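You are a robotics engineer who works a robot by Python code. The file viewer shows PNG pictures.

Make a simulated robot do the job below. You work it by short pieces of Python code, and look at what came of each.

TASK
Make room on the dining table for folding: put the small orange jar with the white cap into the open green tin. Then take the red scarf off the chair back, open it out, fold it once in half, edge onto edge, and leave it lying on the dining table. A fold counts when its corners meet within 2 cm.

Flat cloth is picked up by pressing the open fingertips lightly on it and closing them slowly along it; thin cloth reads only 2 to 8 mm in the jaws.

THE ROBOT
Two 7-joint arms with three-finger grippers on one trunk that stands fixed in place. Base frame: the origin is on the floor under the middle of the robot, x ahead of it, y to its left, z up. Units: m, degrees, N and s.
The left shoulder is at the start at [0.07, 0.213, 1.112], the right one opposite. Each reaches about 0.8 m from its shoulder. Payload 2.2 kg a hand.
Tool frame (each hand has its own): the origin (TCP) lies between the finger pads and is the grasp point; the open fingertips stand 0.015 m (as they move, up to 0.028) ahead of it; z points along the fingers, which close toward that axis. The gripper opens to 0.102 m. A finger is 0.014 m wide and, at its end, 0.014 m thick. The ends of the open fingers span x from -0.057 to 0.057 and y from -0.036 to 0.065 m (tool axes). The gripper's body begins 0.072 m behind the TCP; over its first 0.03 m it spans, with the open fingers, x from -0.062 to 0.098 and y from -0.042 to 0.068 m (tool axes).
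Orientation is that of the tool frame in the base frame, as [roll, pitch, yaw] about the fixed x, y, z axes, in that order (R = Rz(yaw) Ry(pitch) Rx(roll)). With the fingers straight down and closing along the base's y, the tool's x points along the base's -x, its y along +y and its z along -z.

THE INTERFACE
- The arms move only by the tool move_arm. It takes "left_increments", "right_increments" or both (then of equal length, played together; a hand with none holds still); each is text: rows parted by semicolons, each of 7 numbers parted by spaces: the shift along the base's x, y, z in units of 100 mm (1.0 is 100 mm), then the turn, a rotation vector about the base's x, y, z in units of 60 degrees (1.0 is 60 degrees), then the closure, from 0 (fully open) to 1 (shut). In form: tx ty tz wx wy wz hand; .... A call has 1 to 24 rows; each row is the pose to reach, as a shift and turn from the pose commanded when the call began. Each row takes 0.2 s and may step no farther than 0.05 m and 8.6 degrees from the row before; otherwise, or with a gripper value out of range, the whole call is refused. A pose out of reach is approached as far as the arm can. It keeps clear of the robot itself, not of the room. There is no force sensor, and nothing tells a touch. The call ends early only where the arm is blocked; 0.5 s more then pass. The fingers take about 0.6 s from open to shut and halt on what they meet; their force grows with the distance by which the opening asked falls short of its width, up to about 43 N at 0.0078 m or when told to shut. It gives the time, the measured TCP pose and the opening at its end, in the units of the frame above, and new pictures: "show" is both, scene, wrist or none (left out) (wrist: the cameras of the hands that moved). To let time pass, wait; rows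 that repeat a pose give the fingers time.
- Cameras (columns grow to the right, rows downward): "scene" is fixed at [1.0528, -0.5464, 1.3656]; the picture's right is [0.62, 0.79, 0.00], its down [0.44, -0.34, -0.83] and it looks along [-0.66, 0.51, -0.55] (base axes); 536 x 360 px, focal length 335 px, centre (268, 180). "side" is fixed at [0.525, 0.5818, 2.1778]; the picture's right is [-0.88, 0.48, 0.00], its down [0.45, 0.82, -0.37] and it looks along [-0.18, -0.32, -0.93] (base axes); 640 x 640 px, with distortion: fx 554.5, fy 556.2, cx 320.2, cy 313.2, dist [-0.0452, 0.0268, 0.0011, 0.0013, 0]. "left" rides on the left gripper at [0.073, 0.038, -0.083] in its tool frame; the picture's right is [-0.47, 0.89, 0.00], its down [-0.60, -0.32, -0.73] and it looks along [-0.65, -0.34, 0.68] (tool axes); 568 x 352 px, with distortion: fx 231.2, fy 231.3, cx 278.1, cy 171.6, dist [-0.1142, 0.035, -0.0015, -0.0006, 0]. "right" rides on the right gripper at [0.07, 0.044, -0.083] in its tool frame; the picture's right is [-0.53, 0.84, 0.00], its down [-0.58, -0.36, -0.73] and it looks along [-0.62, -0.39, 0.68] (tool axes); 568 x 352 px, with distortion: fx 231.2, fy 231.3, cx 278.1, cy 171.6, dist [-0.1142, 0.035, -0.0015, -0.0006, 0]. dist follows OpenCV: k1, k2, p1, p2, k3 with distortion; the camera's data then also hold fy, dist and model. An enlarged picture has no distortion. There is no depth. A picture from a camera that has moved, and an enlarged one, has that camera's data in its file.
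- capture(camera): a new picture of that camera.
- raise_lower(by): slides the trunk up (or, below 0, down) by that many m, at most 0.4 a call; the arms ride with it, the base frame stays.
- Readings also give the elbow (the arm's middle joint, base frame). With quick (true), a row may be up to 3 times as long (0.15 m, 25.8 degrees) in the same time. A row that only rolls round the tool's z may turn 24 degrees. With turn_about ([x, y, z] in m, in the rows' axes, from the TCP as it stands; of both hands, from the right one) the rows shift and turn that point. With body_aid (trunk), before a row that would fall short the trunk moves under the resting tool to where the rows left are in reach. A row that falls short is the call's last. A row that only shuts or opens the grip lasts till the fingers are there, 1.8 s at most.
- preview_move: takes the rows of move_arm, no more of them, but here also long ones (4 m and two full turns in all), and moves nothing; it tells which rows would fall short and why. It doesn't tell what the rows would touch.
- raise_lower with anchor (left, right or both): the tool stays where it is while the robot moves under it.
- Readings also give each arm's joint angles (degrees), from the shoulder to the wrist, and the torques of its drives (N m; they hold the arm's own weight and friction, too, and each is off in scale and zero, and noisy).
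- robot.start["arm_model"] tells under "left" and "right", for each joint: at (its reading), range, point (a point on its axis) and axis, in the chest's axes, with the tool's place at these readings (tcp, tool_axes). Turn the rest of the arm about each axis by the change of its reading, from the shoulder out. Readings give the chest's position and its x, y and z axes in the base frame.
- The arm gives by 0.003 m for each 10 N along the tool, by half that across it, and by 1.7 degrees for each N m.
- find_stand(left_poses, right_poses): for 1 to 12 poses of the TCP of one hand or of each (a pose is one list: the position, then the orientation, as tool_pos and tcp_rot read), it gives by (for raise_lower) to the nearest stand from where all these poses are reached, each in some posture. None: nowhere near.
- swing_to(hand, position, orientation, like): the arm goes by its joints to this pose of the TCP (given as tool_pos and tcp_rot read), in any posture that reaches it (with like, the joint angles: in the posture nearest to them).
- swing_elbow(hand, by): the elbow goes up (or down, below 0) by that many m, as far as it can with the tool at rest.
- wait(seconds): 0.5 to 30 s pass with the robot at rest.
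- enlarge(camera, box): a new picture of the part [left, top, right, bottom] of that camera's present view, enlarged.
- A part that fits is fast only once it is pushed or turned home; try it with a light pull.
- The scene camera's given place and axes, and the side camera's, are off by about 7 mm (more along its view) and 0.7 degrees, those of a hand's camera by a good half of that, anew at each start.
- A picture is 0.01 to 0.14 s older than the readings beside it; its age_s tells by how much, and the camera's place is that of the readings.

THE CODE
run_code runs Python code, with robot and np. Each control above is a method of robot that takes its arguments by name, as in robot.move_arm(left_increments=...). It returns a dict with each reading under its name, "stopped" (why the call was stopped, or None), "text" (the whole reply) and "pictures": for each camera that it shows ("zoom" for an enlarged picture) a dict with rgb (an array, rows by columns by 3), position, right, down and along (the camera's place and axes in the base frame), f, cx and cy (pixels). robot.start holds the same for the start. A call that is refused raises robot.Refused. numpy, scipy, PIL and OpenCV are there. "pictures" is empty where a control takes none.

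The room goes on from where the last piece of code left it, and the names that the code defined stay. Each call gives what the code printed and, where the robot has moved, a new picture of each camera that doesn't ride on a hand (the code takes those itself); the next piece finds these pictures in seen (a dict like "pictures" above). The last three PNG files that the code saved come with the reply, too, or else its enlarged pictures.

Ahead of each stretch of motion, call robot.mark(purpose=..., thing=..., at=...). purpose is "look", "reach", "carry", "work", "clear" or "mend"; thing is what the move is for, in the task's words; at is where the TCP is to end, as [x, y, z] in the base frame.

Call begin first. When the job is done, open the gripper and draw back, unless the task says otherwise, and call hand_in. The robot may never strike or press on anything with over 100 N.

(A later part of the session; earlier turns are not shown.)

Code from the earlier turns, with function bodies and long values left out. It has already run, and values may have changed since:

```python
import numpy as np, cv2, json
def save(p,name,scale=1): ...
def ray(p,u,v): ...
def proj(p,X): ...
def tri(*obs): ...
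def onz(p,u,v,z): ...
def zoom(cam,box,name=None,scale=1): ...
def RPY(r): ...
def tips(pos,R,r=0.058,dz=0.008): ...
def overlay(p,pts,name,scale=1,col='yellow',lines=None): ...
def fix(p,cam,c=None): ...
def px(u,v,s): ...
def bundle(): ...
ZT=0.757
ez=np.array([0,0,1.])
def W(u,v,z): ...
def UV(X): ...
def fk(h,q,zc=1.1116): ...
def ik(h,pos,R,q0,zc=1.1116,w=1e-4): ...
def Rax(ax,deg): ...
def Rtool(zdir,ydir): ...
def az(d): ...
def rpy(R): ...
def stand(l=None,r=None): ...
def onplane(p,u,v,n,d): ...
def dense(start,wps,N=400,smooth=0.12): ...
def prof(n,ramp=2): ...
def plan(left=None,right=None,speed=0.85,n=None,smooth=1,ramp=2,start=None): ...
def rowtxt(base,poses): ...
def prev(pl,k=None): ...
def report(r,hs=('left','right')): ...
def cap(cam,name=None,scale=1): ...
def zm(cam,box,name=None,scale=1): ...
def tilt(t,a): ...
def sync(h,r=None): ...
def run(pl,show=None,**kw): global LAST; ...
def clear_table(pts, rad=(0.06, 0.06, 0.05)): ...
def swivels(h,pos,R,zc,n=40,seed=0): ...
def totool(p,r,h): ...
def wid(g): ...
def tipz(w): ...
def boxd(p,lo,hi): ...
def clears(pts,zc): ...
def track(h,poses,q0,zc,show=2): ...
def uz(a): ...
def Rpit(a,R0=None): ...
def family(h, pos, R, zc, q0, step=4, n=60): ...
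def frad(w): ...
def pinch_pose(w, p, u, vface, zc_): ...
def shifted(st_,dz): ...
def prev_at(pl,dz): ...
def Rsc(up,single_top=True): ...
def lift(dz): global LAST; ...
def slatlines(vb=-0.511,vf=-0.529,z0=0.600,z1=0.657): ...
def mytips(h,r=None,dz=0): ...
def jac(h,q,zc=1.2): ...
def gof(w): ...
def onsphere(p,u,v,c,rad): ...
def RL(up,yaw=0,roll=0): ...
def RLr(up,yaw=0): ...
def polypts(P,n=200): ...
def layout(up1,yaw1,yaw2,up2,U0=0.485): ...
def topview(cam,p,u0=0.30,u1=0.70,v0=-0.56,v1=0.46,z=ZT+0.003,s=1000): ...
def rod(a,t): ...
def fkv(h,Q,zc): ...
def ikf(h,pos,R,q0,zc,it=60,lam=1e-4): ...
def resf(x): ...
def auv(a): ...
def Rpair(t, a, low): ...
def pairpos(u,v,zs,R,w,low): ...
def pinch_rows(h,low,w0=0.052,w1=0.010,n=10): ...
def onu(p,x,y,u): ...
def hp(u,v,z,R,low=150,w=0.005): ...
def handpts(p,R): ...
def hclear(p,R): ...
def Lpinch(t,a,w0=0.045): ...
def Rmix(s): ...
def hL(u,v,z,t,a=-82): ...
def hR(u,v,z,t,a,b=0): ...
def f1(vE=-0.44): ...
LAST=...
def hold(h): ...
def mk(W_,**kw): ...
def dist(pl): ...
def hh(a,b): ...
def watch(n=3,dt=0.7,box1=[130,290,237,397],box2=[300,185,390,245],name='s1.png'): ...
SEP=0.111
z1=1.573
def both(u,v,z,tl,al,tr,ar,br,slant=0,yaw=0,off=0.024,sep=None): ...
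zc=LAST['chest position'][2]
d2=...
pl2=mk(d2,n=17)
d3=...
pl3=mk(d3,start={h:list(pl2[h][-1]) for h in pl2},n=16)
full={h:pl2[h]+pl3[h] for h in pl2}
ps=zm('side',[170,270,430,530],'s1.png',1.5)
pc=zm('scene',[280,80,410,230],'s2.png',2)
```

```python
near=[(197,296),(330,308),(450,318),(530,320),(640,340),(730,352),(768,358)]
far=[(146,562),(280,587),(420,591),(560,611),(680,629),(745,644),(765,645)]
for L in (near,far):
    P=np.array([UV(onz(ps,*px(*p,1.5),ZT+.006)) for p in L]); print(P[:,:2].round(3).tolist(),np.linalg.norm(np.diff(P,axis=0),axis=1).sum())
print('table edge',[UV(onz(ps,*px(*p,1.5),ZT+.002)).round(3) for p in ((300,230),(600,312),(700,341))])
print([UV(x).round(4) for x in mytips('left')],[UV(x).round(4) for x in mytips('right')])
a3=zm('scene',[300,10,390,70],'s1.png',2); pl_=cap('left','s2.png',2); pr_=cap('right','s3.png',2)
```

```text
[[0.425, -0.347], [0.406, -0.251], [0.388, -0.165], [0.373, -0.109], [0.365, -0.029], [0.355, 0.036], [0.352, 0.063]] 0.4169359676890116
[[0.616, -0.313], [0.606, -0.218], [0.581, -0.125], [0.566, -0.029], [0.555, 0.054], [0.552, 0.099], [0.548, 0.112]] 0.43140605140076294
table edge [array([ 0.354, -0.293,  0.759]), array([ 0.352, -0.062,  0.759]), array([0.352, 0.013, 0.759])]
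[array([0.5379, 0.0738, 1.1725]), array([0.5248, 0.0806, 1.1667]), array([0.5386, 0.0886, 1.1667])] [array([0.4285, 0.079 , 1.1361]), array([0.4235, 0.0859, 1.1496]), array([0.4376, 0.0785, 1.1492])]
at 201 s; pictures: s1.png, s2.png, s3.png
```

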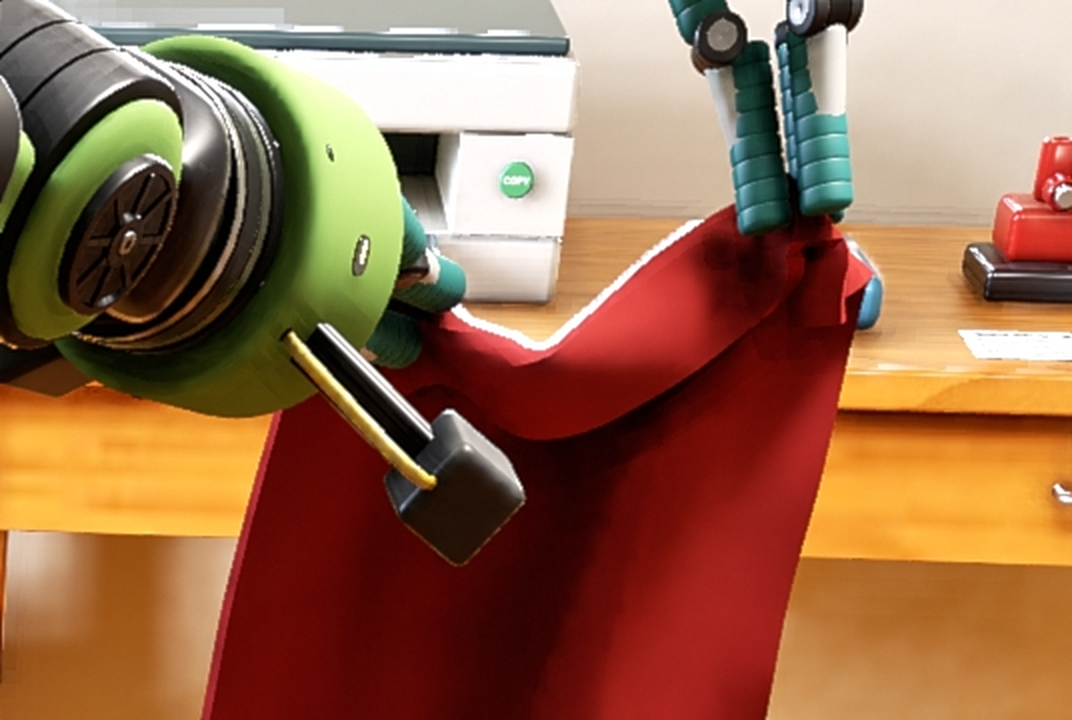

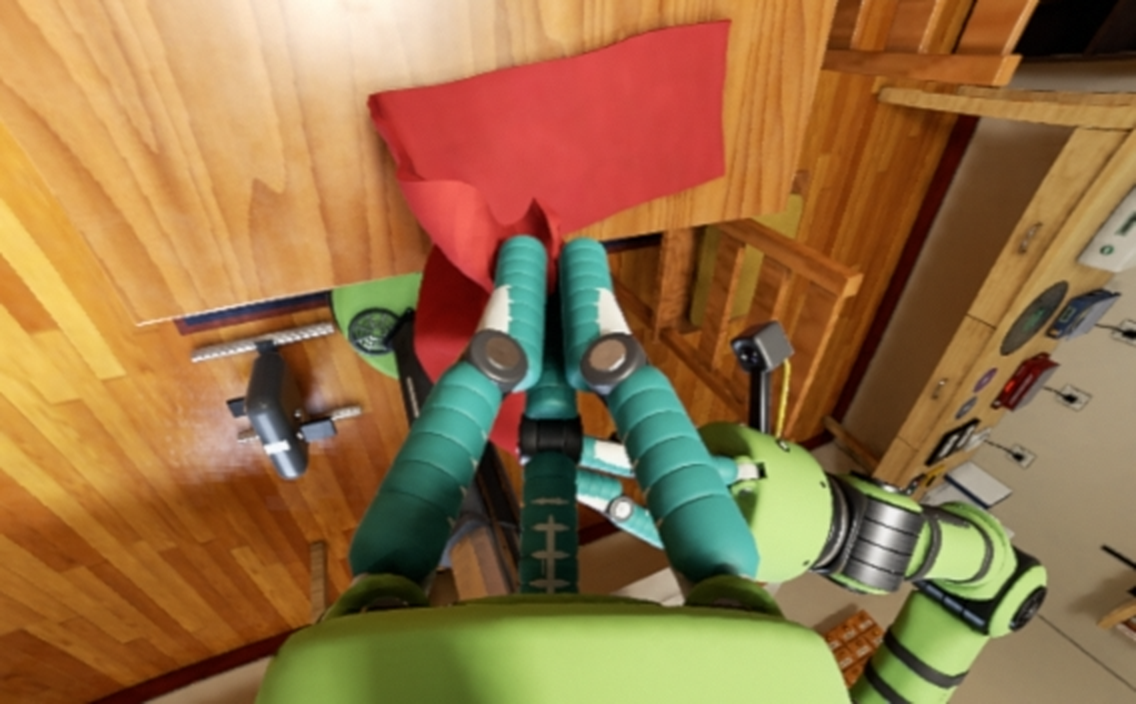

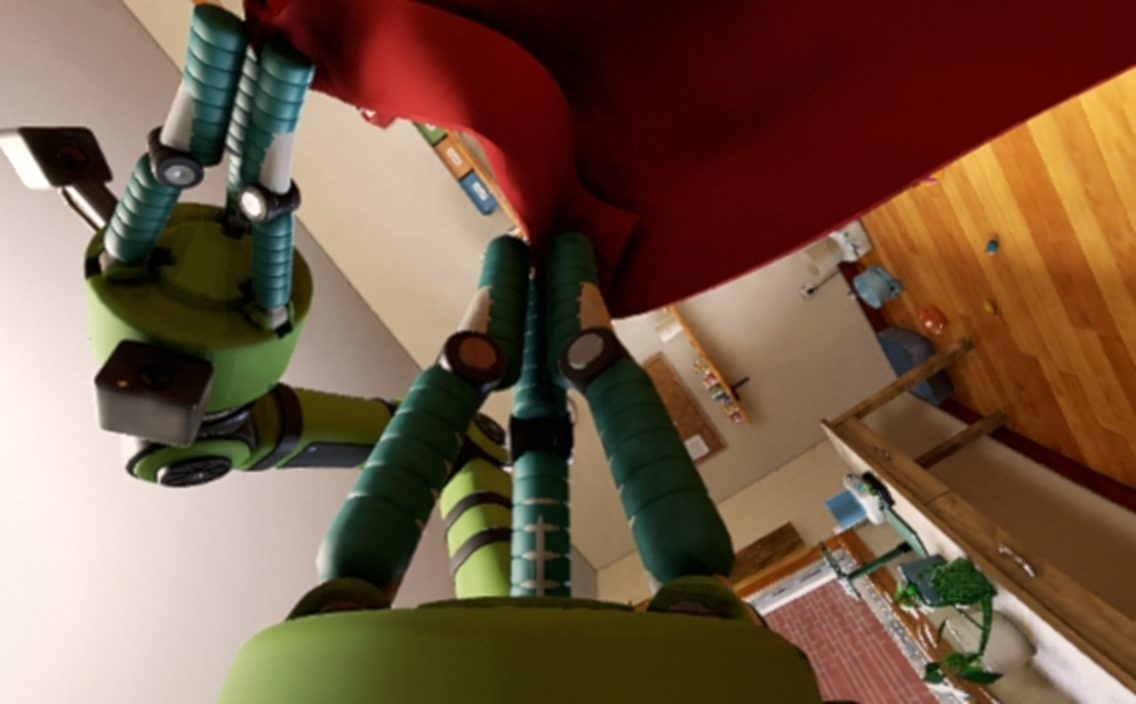

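```python
zb=0.766
d3=[both(0.421,0.06,zb+0.355,26,-61,28,17,60,3,6,0.024),both(0.43,-0.045,zb+0.272,31,-67,26,14,42,12,8,0.026,0.110),both(0.444,-0.16,zb+0.158,35,-71,27,10,20,30,10,0.028,0.109),both(0.454,-0.245,zb+0.075,37,-72,28,6,4,50,10,0.031,0.108)]
pl3=mk(d3,n=16); t=prev(pl3); print(t); print(dist(pl3))
if 'every row' in t:
    robot.mark(purpose='work',thing='red scarf (fold)',at=list(map(float,pl3['left'][-1][0])))
    r=run(pl3)
    ps=zm('side',[170,270,430,530],'s1.png',1.5); pc=zm('scene',[290,120,410,220],'s2.png',2); pl_=cap('left','s3.png',2)
```

```text
every row is in reach
[0.113, 0.113, 0.113, 0.113, 0.113, 0.112, 0.112, 0.112, 0.112, 0.112, 0.112, 0.112, 0.112, 0.112, 0.112, 0.112]
left uvz [ 0.5586 -0.2412  0.878 ] err mm [-3.1 -1.7 -1.2] deg 0.4 w 0.0044 q [51.2, 47.9, -84.1, 83.3, 50.1, -29.3, -66.0] elbow [0.4674 0.1226 1.18  ] tq [12.62, 2.94, 6.97, 1.14, -0.34, 1.07, 0.1]
right uvz [ 0.4493 -0.2447  0.8571] err mm [-1.4  1.6 -3.1] deg 0.4 w 0.0045 q [71.8, -7.6, -124.7, 59.6, -106.1, 26.4, 65.5] elbow [ 0.1357 -0.3503  1.2098] tq [13.39, -3.98, 4.65, -0.68, -0.72, -1.01, -0.26]
t 205.0 chest [0.0002, -0.0002, 1.3177] stopped None
at 205 s; pictures: scene, side, s1.png, s2.png, s3.png
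```

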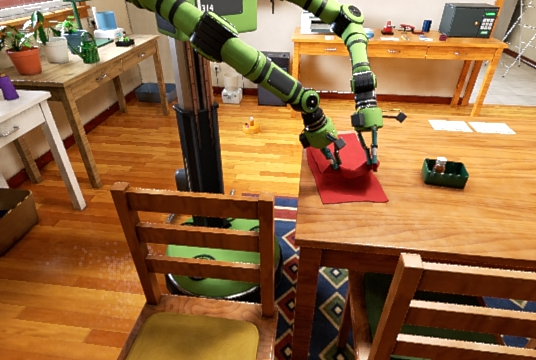

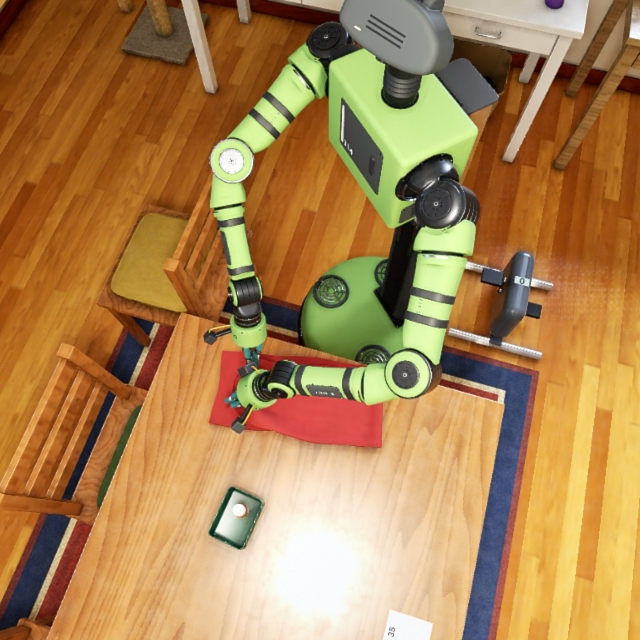

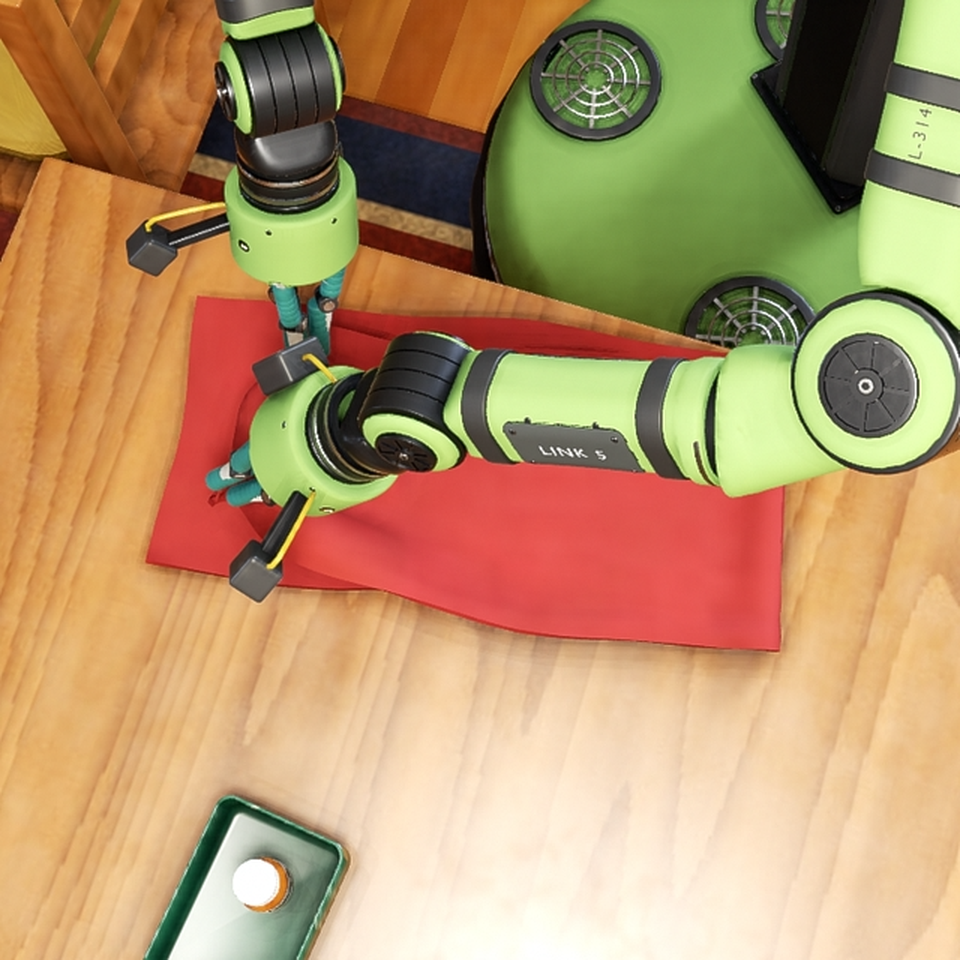

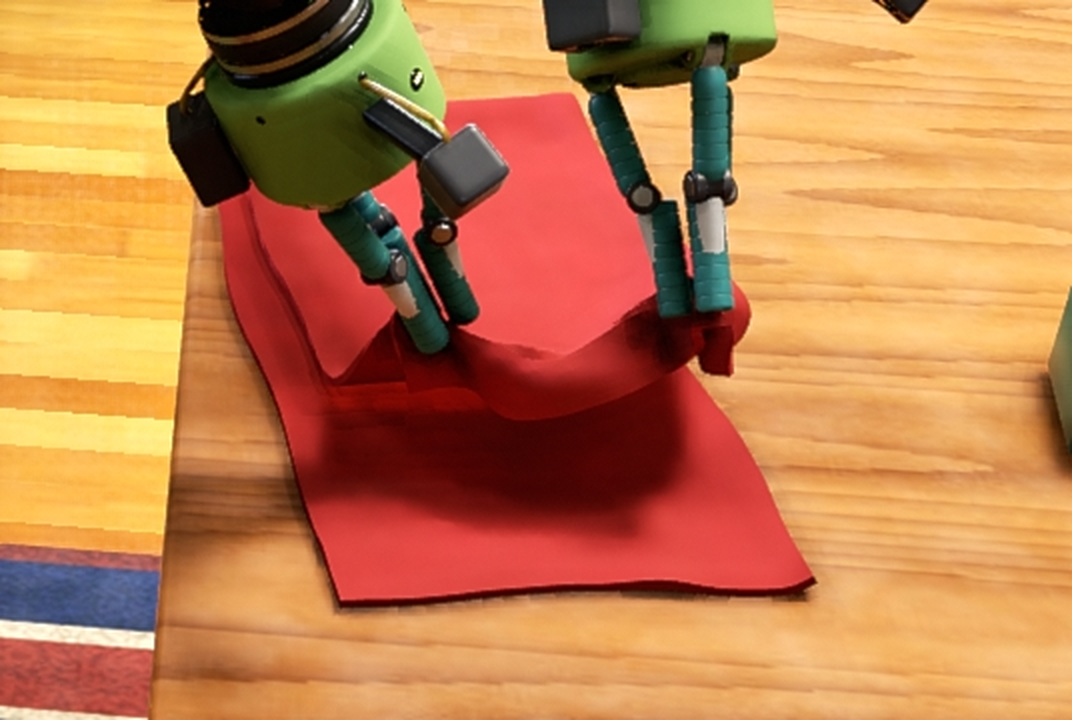

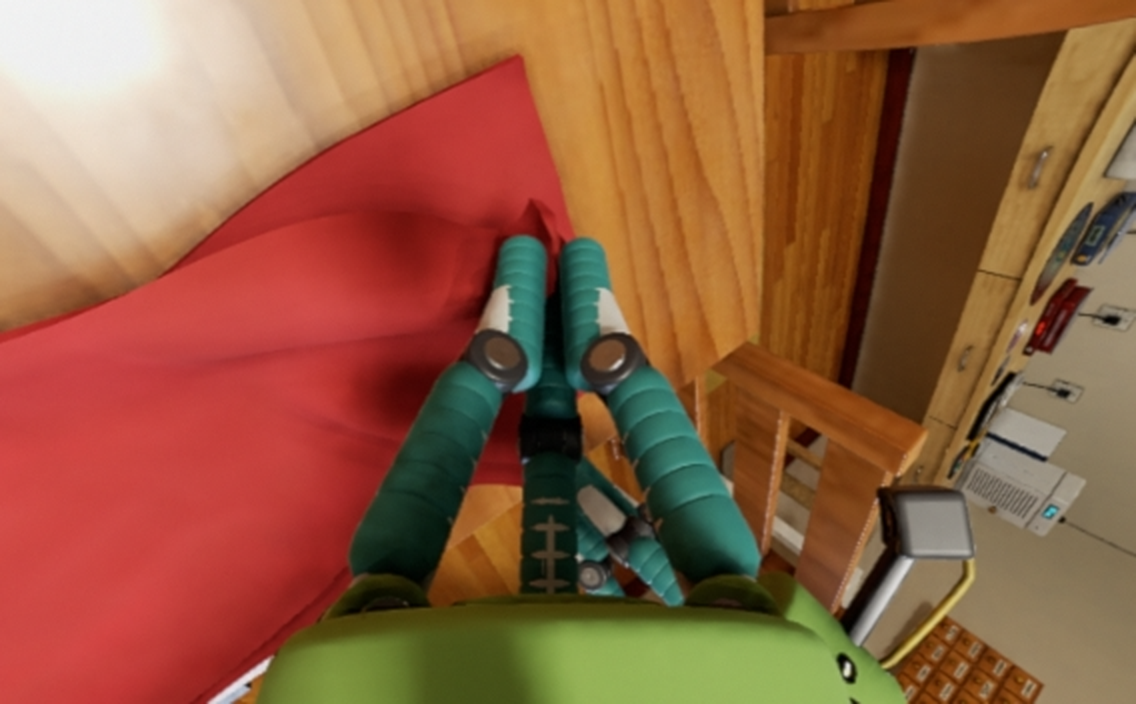

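```python
print('fold far',UV(onz(ps,*px(780,650,1.5),ZT+.012)),'top far edge',[UV(onz(ps,*px(*p,1.5),ZT+.01)).round(3) for p in ((600,637),(530,631),(440,606))])
for nm,b_ in (('N',(339,599)),('F',(815,578))): print(nm,UV(onz(pc,*px(*b_,2),ZT+.006)))
wL=[hL(0.567,-0.275,zb+0.078,38,-72),hL(0.569,-0.294,zb+0.050,38,-73)]
wR=[hR(0.456,-0.265,zb+0.063,27,5,2),hR(0.458,-0.279,zb+0.046,27,5,0)]
pl=plan(left=wL,right=wR,n=6); t=prev(pl); print(t,dist(pl))
if 'every row' in t:
    robot.mark(purpose='work',thing='red scarf (fold)',at=list(map(float,pl['left'][-1][0])))
    r=run(pl)
    ps=zm('side',[170,270,430,530],'s1.png',1.5); pc=zm('scene',[300,145,400,215],'s2.png',2); pr_=cap('right','s3.png',2); pl_=cap('left')
```

```text
fold far [0.5498 0.1222 0.769 ] top far edge [array([0.576, 0.003, 0.767]), array([ 0.586, -0.044,  0.767]), array([ 0.587, -0.108,  0.767])]
N [ 0.4233 -0.3457  0.763 ]
F [ 0.6175 -0.3064  0.763 ]
every row is in reach [0.112, 0.112, 0.113, 0.112, 0.112, 0.112]
left uvz [ 0.5655 -0.2882  0.8355] err mm [ 0.6 -2.2  1.4] deg 0.4 w 0.0044 q [51.7, 35.3, -87.1, 64.1, 58.2, -22.0, -75.6] elbow [0.4537 0.062  1.1548] tq [14.75, 2.95, 5.91, 1.0, -0.22, 1.06, 0.1]
right uvz [ 0.454  -0.2779  0.8287] err mm [-0.7  1.4 -2.6] deg 0.3 w 0.0045 q [66.1, -9.4, -122.5, 47.6, -103.3, 28.1, 54.4] elbow [ 0.1339 -0.3324  1.1833] tq [13.57, -4.67, 3.95, -1.03, -0.7, -0.99, -0.31]
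t 206.8 chest [-0.0015, 0.0001, 1.3156] stopped None
at 207 s; pictures: scene, side, s1.png, s2.png, s3.png
```

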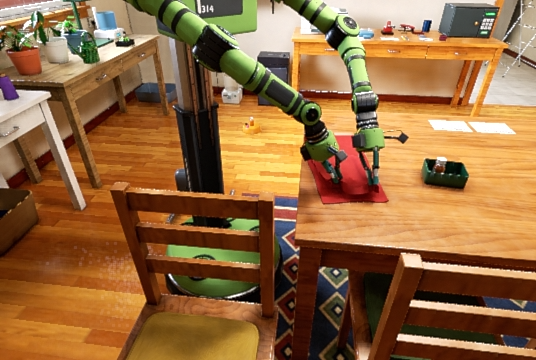

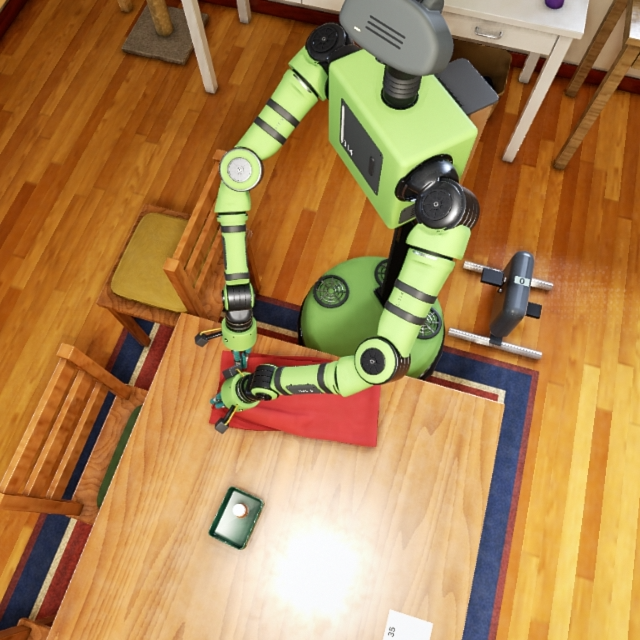

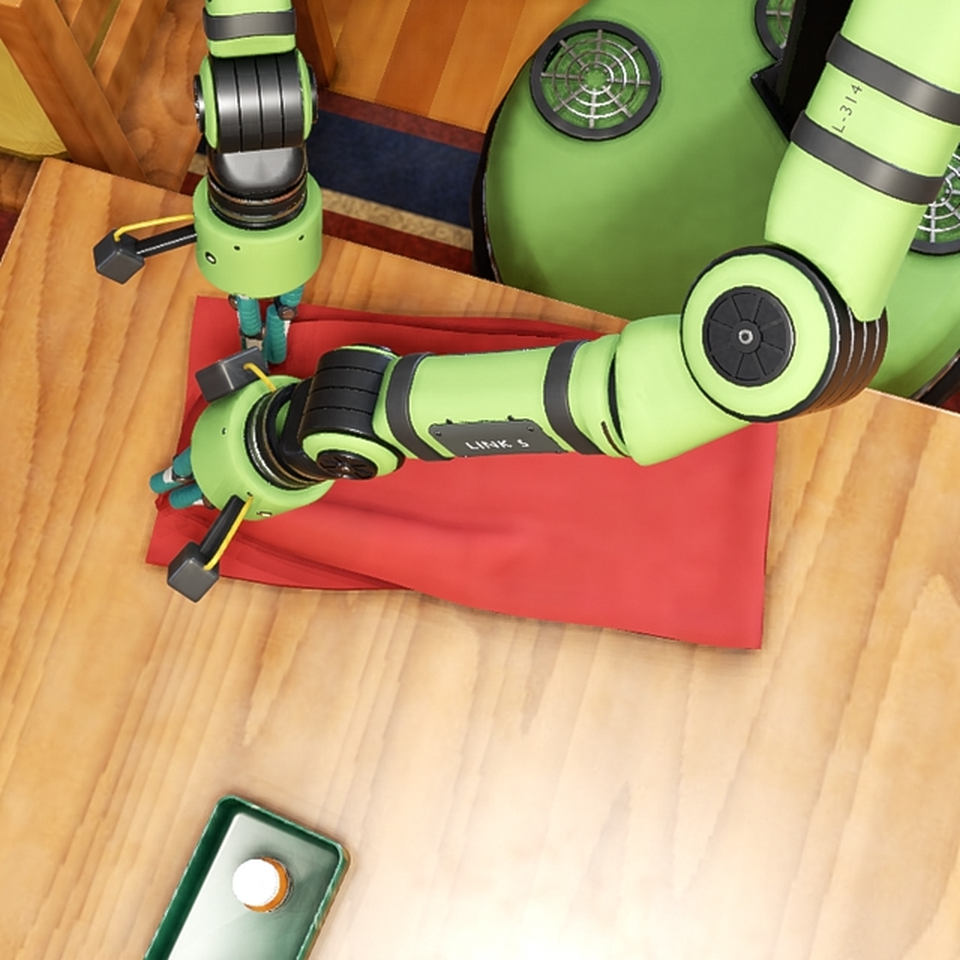

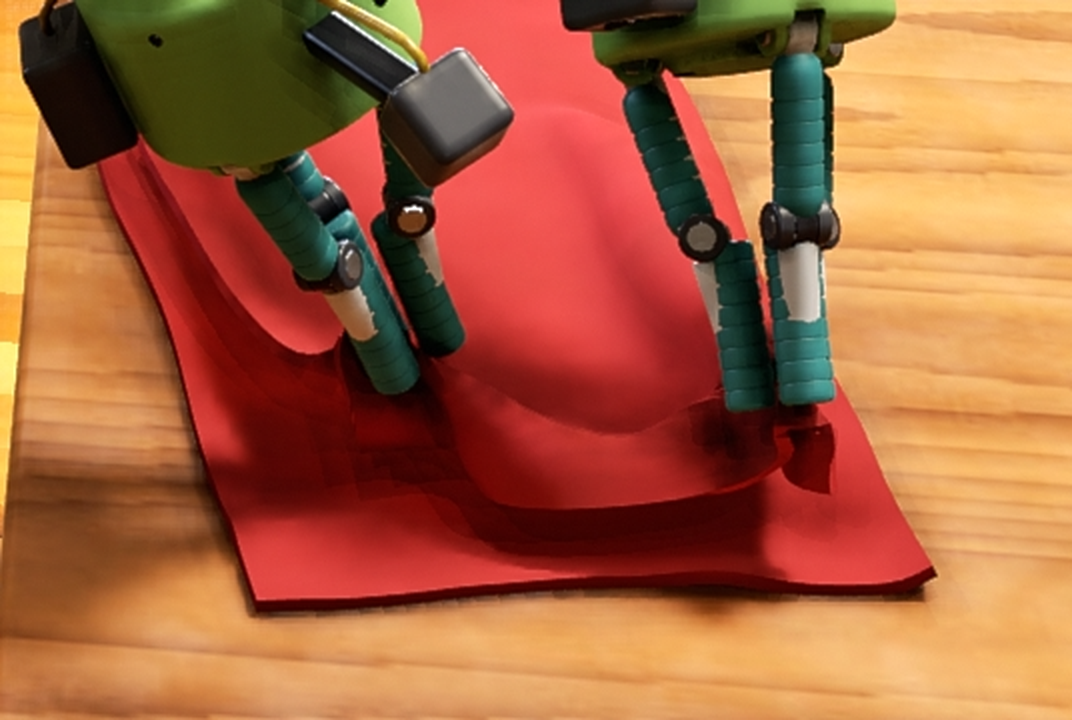

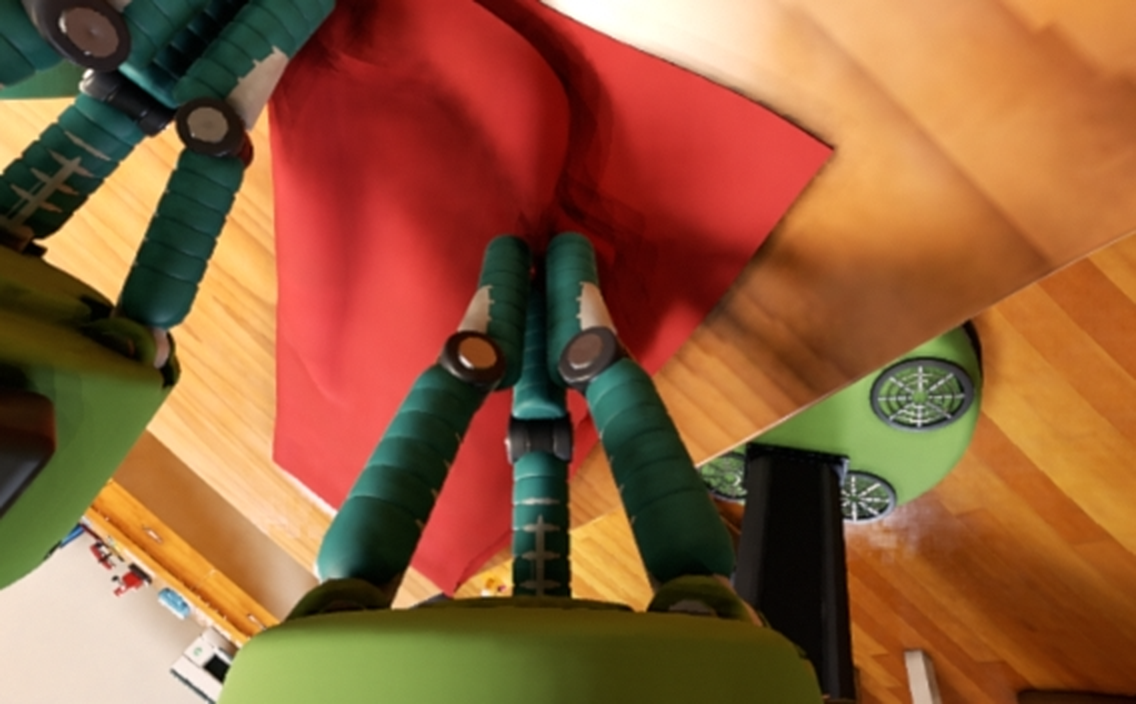

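```python
print('fold far',UV(onz(ps,*px(762,648,1.5),ZT+.012)),UV(onz(pr_,*px(273,460,2),ZT+.012)))
print('fold near',UV(onz(pr_,*px(455,596,2),ZT+.012)))
print('N',UV(onz(pr_,*px(833,149,2),ZT+.006)),UV(onz(ps,*px(197,296,1.5),ZT+.006)),'F',UV(onz(ps,*px(146,562,1.5),ZT+.006)))
save(pl_,'s1.png',2)
a1=zm('side',[200,325,310,435],'s2.png',1.6); a2=zm('scene',[295,125,365,175],'s3.png',2)
```

```text
fold far [0.5519 0.1101 0.769 ] [0.5582 0.1036 0.769 ]
fold near [0.3542 0.0658 0.769 ]
N [ 0.4264 -0.3488  0.763 ] [ 0.4247 -0.3468  0.763 ] F [ 0.6164 -0.3132  0.763 ]
at 207 s; pictures: s1.png, s2.png, s3.png
```

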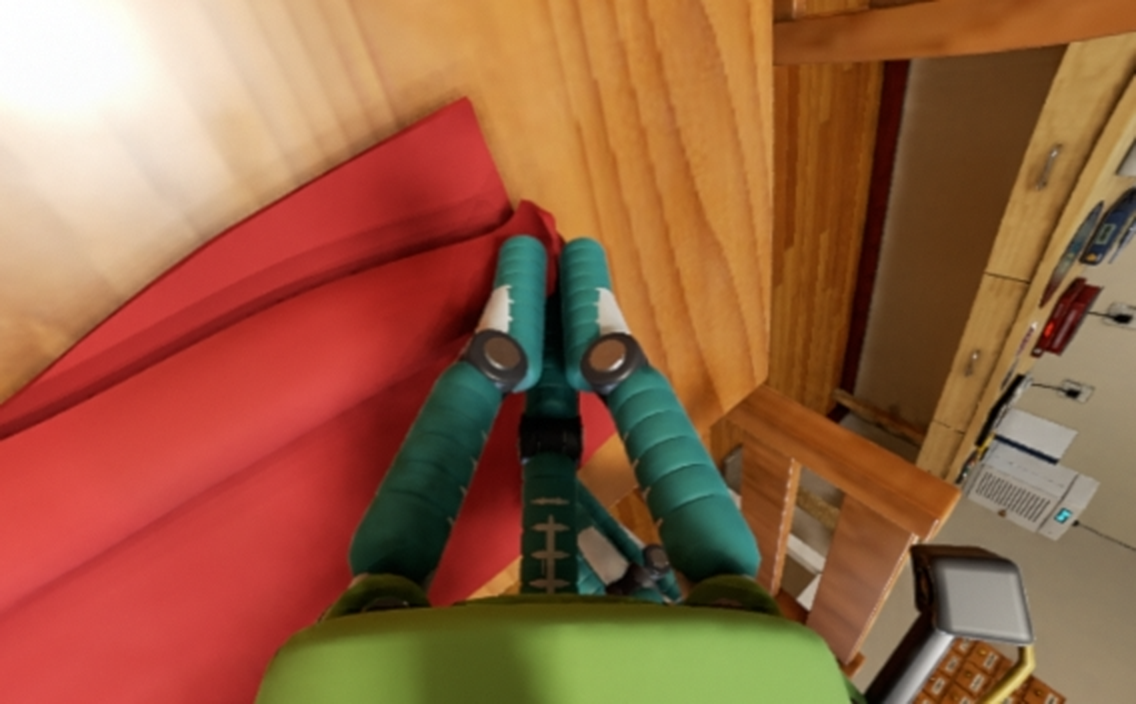

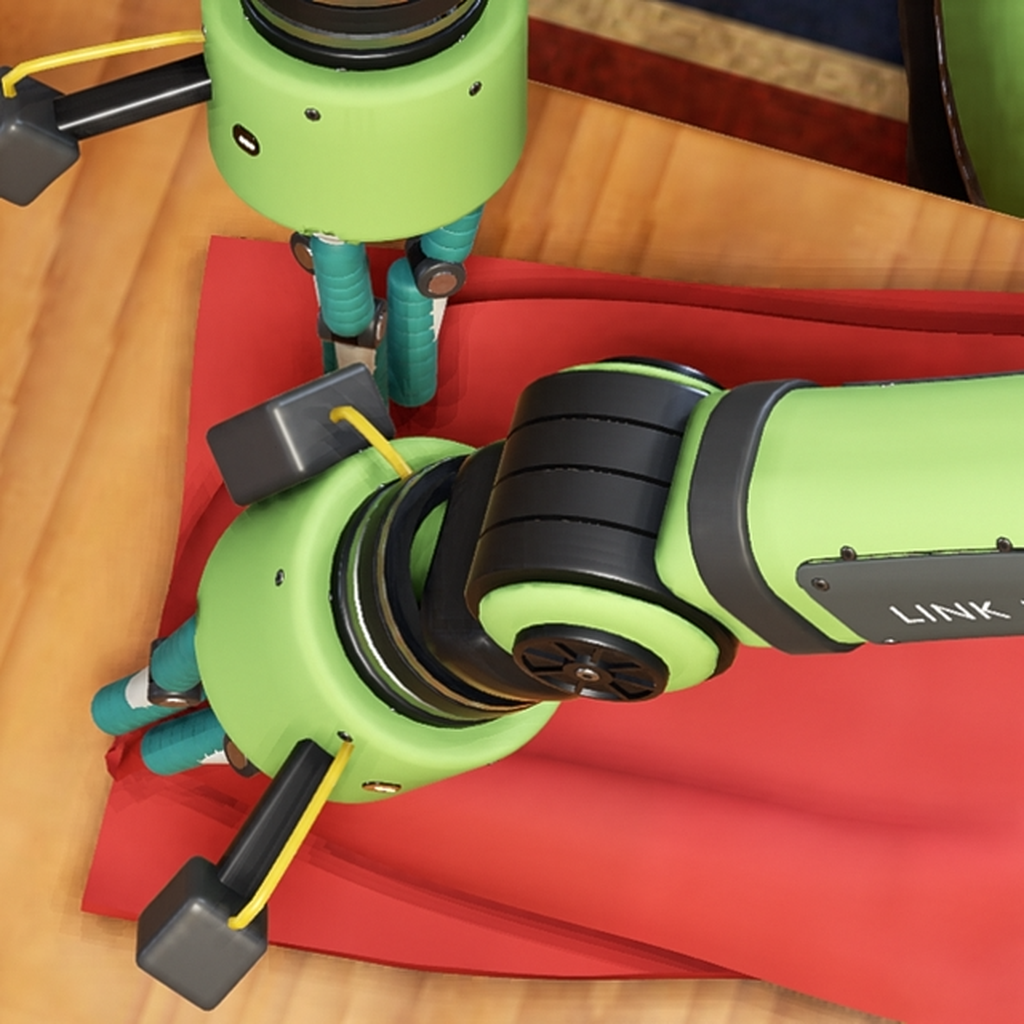

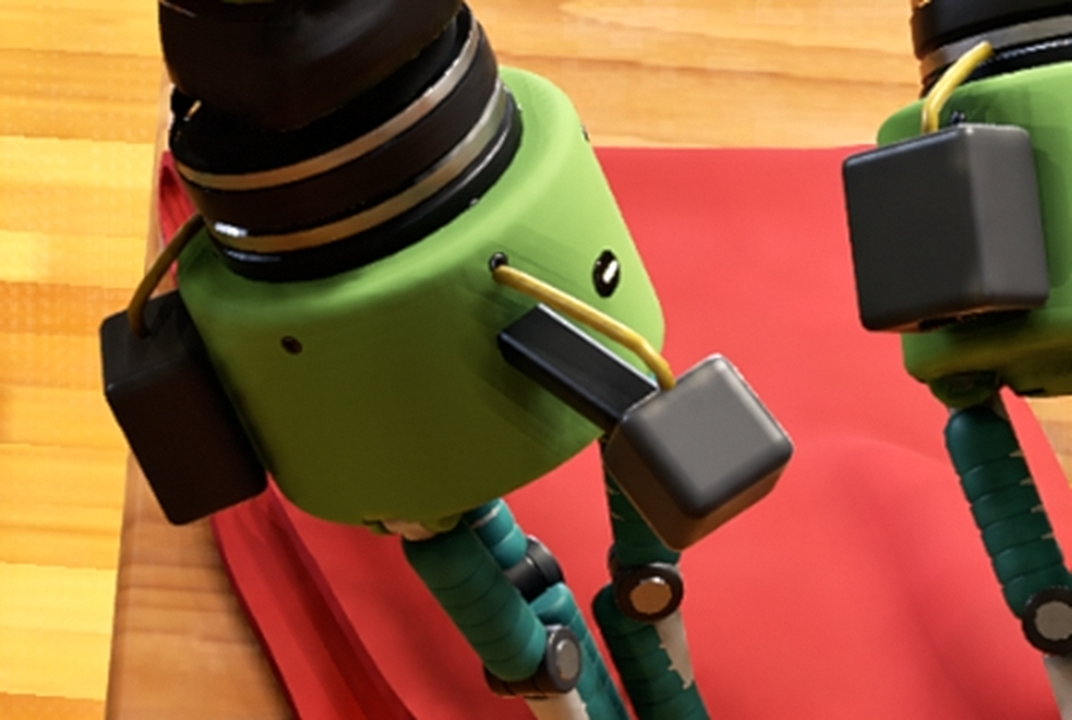

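```python
a=hL(0.570,-0.298,zb+0.032,38,-73); b=hR(0.457,-0.281,zb+0.037,27,5,0)
pl=plan(left=[a],right=[b],n=3)
for h,w in (('left',a),('right',b)):
    p,R,_=w
    pl[h]+=[(p,R,0.62),(p+ez*0.003,R,0.62),(p+ez*0.010,R,0.62),(p+ez*0.025,R,0.62),(p+ez*0.045,R,0.62),(p+ez*0.055,R,0.62)]
t=prev(pl); print(t)
if 'every row' in t:
    robot.mark(purpose='clear',thing='red scarf',at=list(map(float,pl['left'][-1][0])))
    r=run(pl)
    ps=zm('side',[170,270,430,530],'s1.png',1.5); pc=zm('scene',[300,145,400,215],'s2.png',2); pr_=cap('right','s3.png',2); pl_=cap('left')
```

```text
every row is in reach
left uvz [ 0.5651 -0.2904  0.8712] err mm [-1.7 -1.9  0.1] deg 0.2 w 0.0363 q [54.2, 39.0, -85.8, 71.8, 56.2, -27.1, -72.6] elbow [0.4625 0.0765 1.171 ] tq [15.2, 2.93, 6.26, 0.87, -0.1, 0.97, 0.01]
right uvz [ 0.4539 -0.2816  0.8742] err mm [ 1.2  0.9 -3.1] deg 0.2 w 0.0369 q [74.0, -5.1, -121.6, 60.5, -107.2, 31.9, 62.8] elbow [ 0.1348 -0.3661  1.218 ] tq [14.0, -3.02, 5.4, -1.04, -0.56, -0.87, -0.34]
t 209.3 chest [-0.0017, 0.0, 1.3156] stopped None
at 209 s; pictures: scene, side, s1.png, s2.png, s3.png
```

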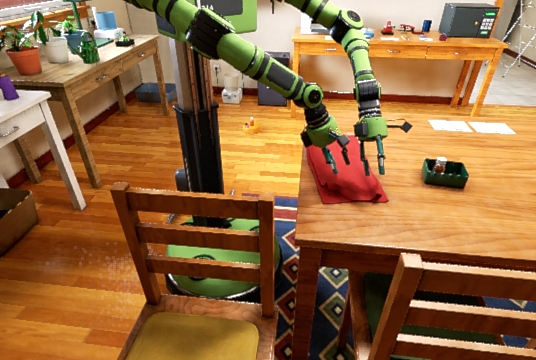

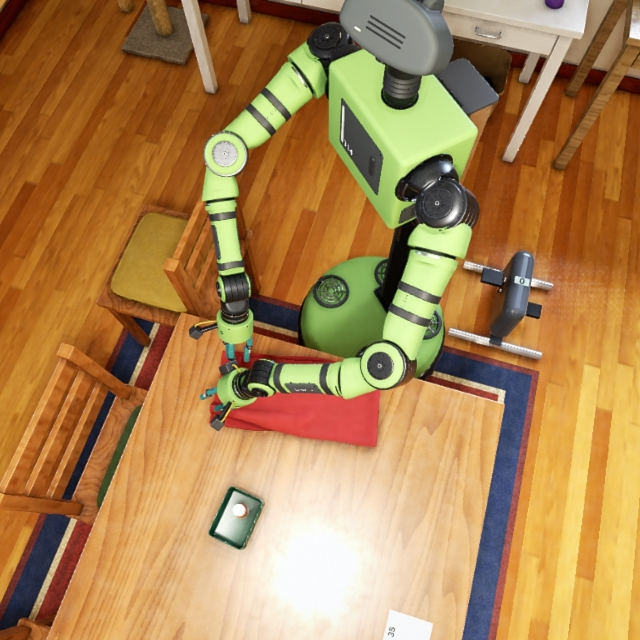

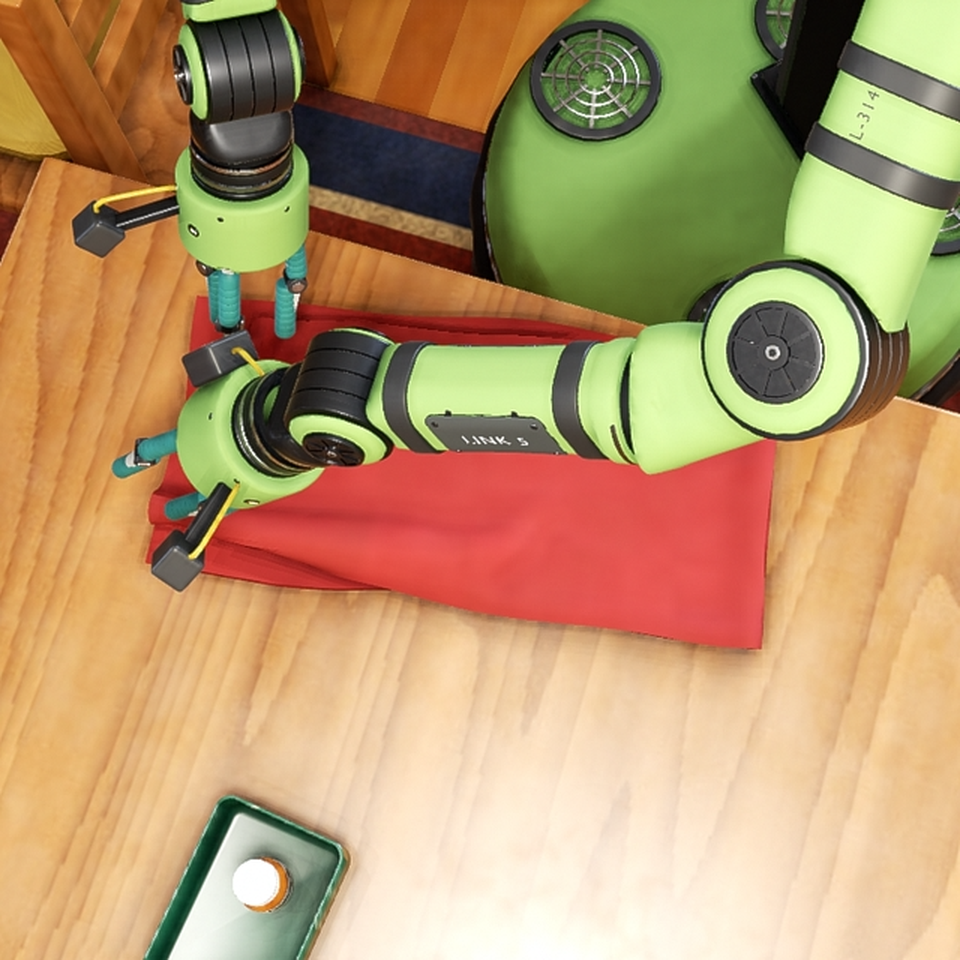

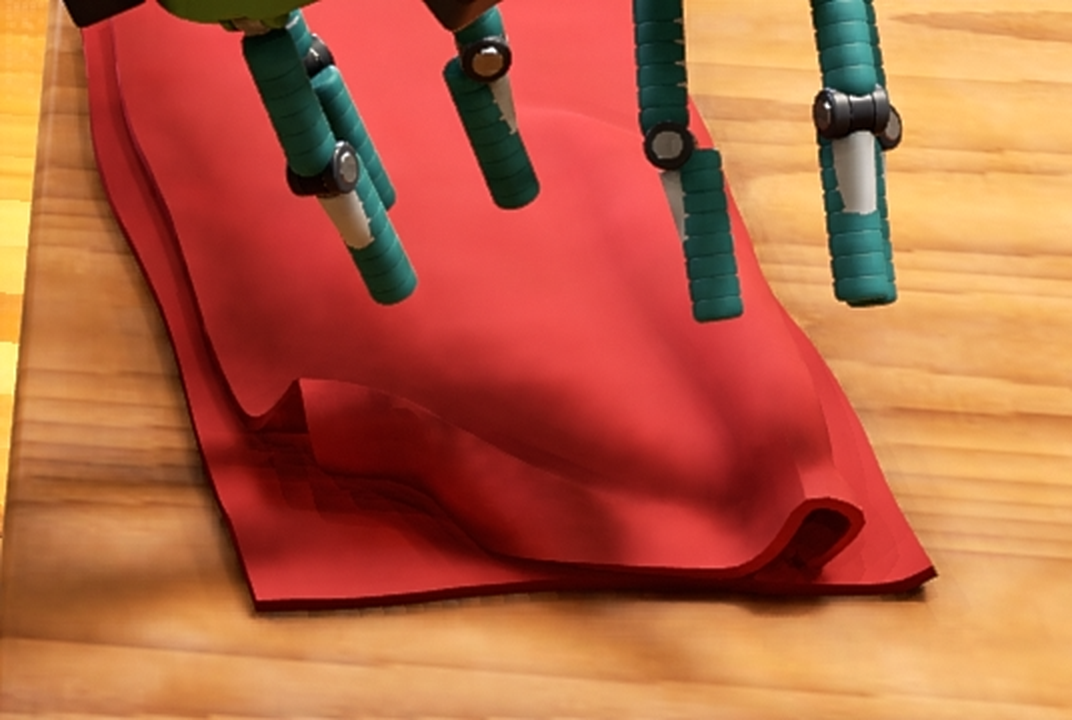

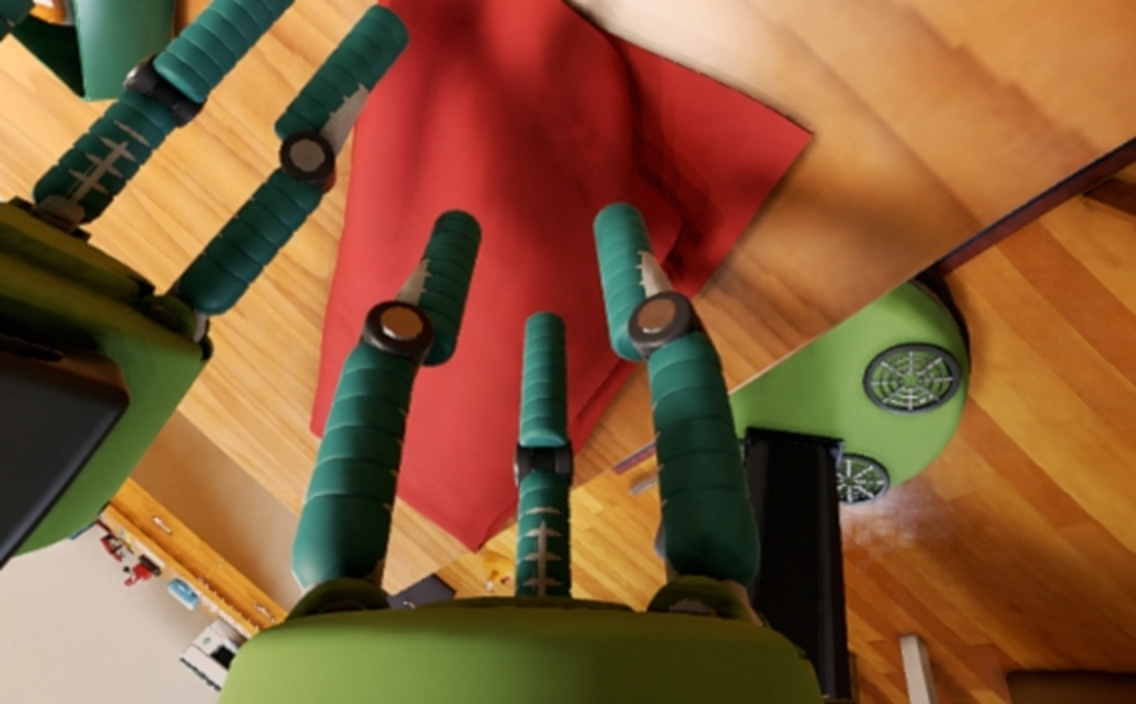

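```python
c1=zm('scene',[308,170,358,205],'s1.png',2); c2=zm('scene',[350,175,395,205],'s2.png',2); save(pl_,'s3.png',2)
```

```text
at 209 s; pictures: s1.png, s2.png, s3.png
```

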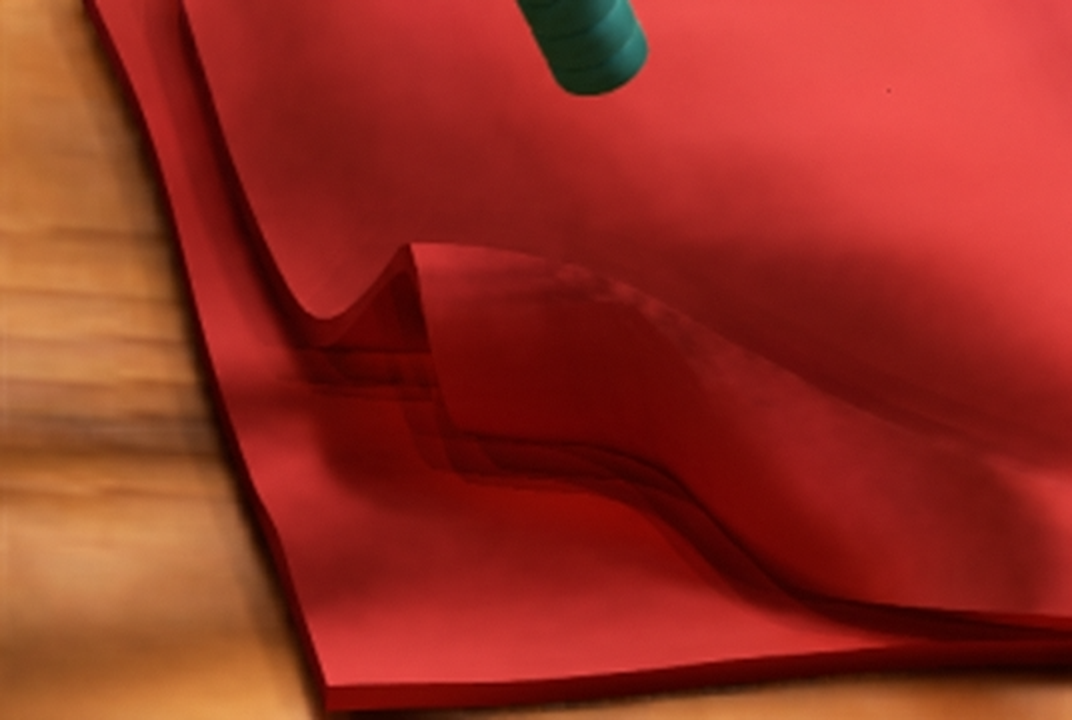

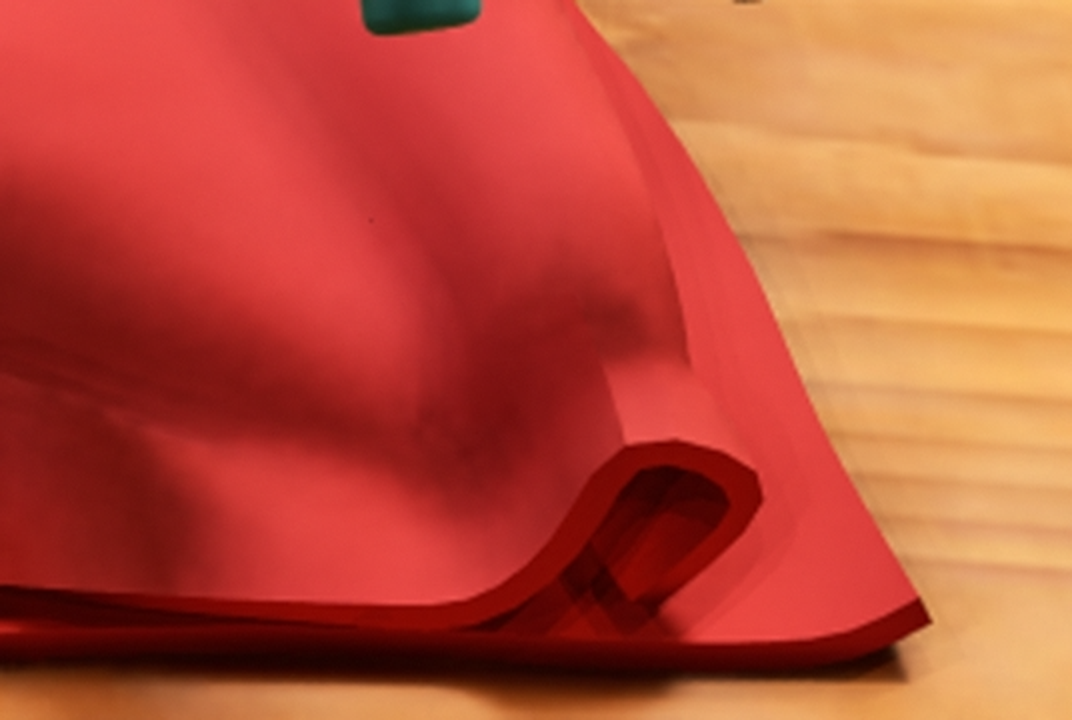

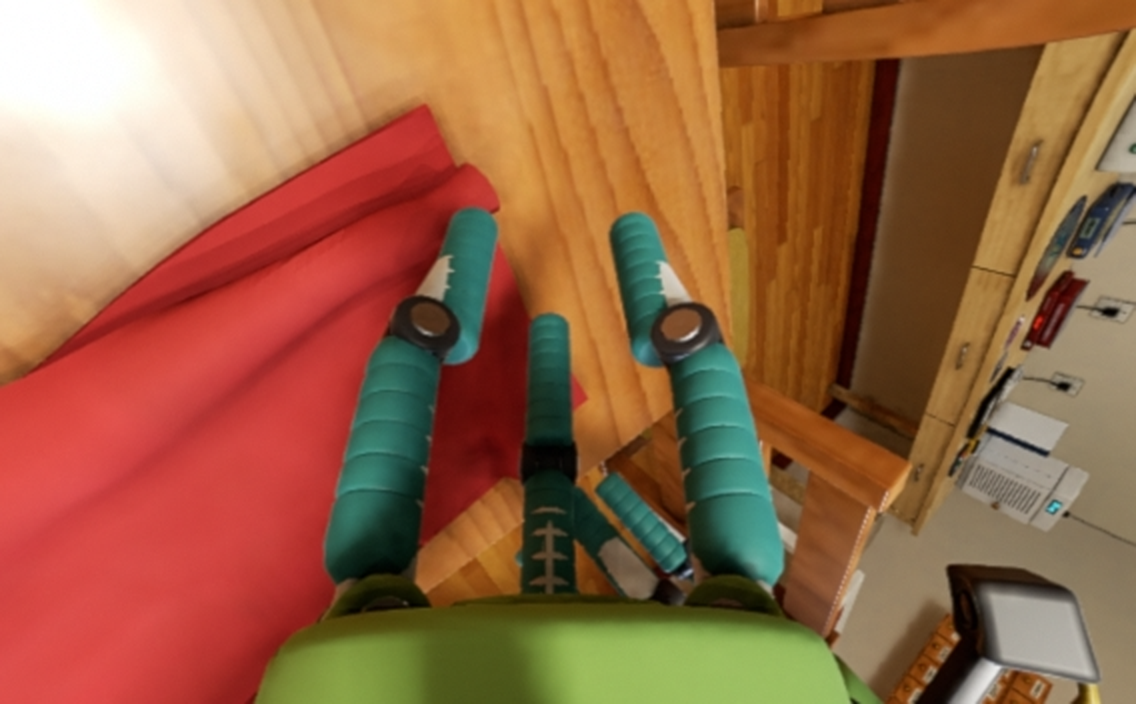

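```python
c3=zm('right',[270,10,430,180],'s1.png',2); c4=zm('left',[150,20,310,150],'s2.png',2); c5=zm('side',[200,380,260,440],'s3.png',1.5)
```

```text
at 209 s; pictures: s1.png, s2.png, s3.png
```

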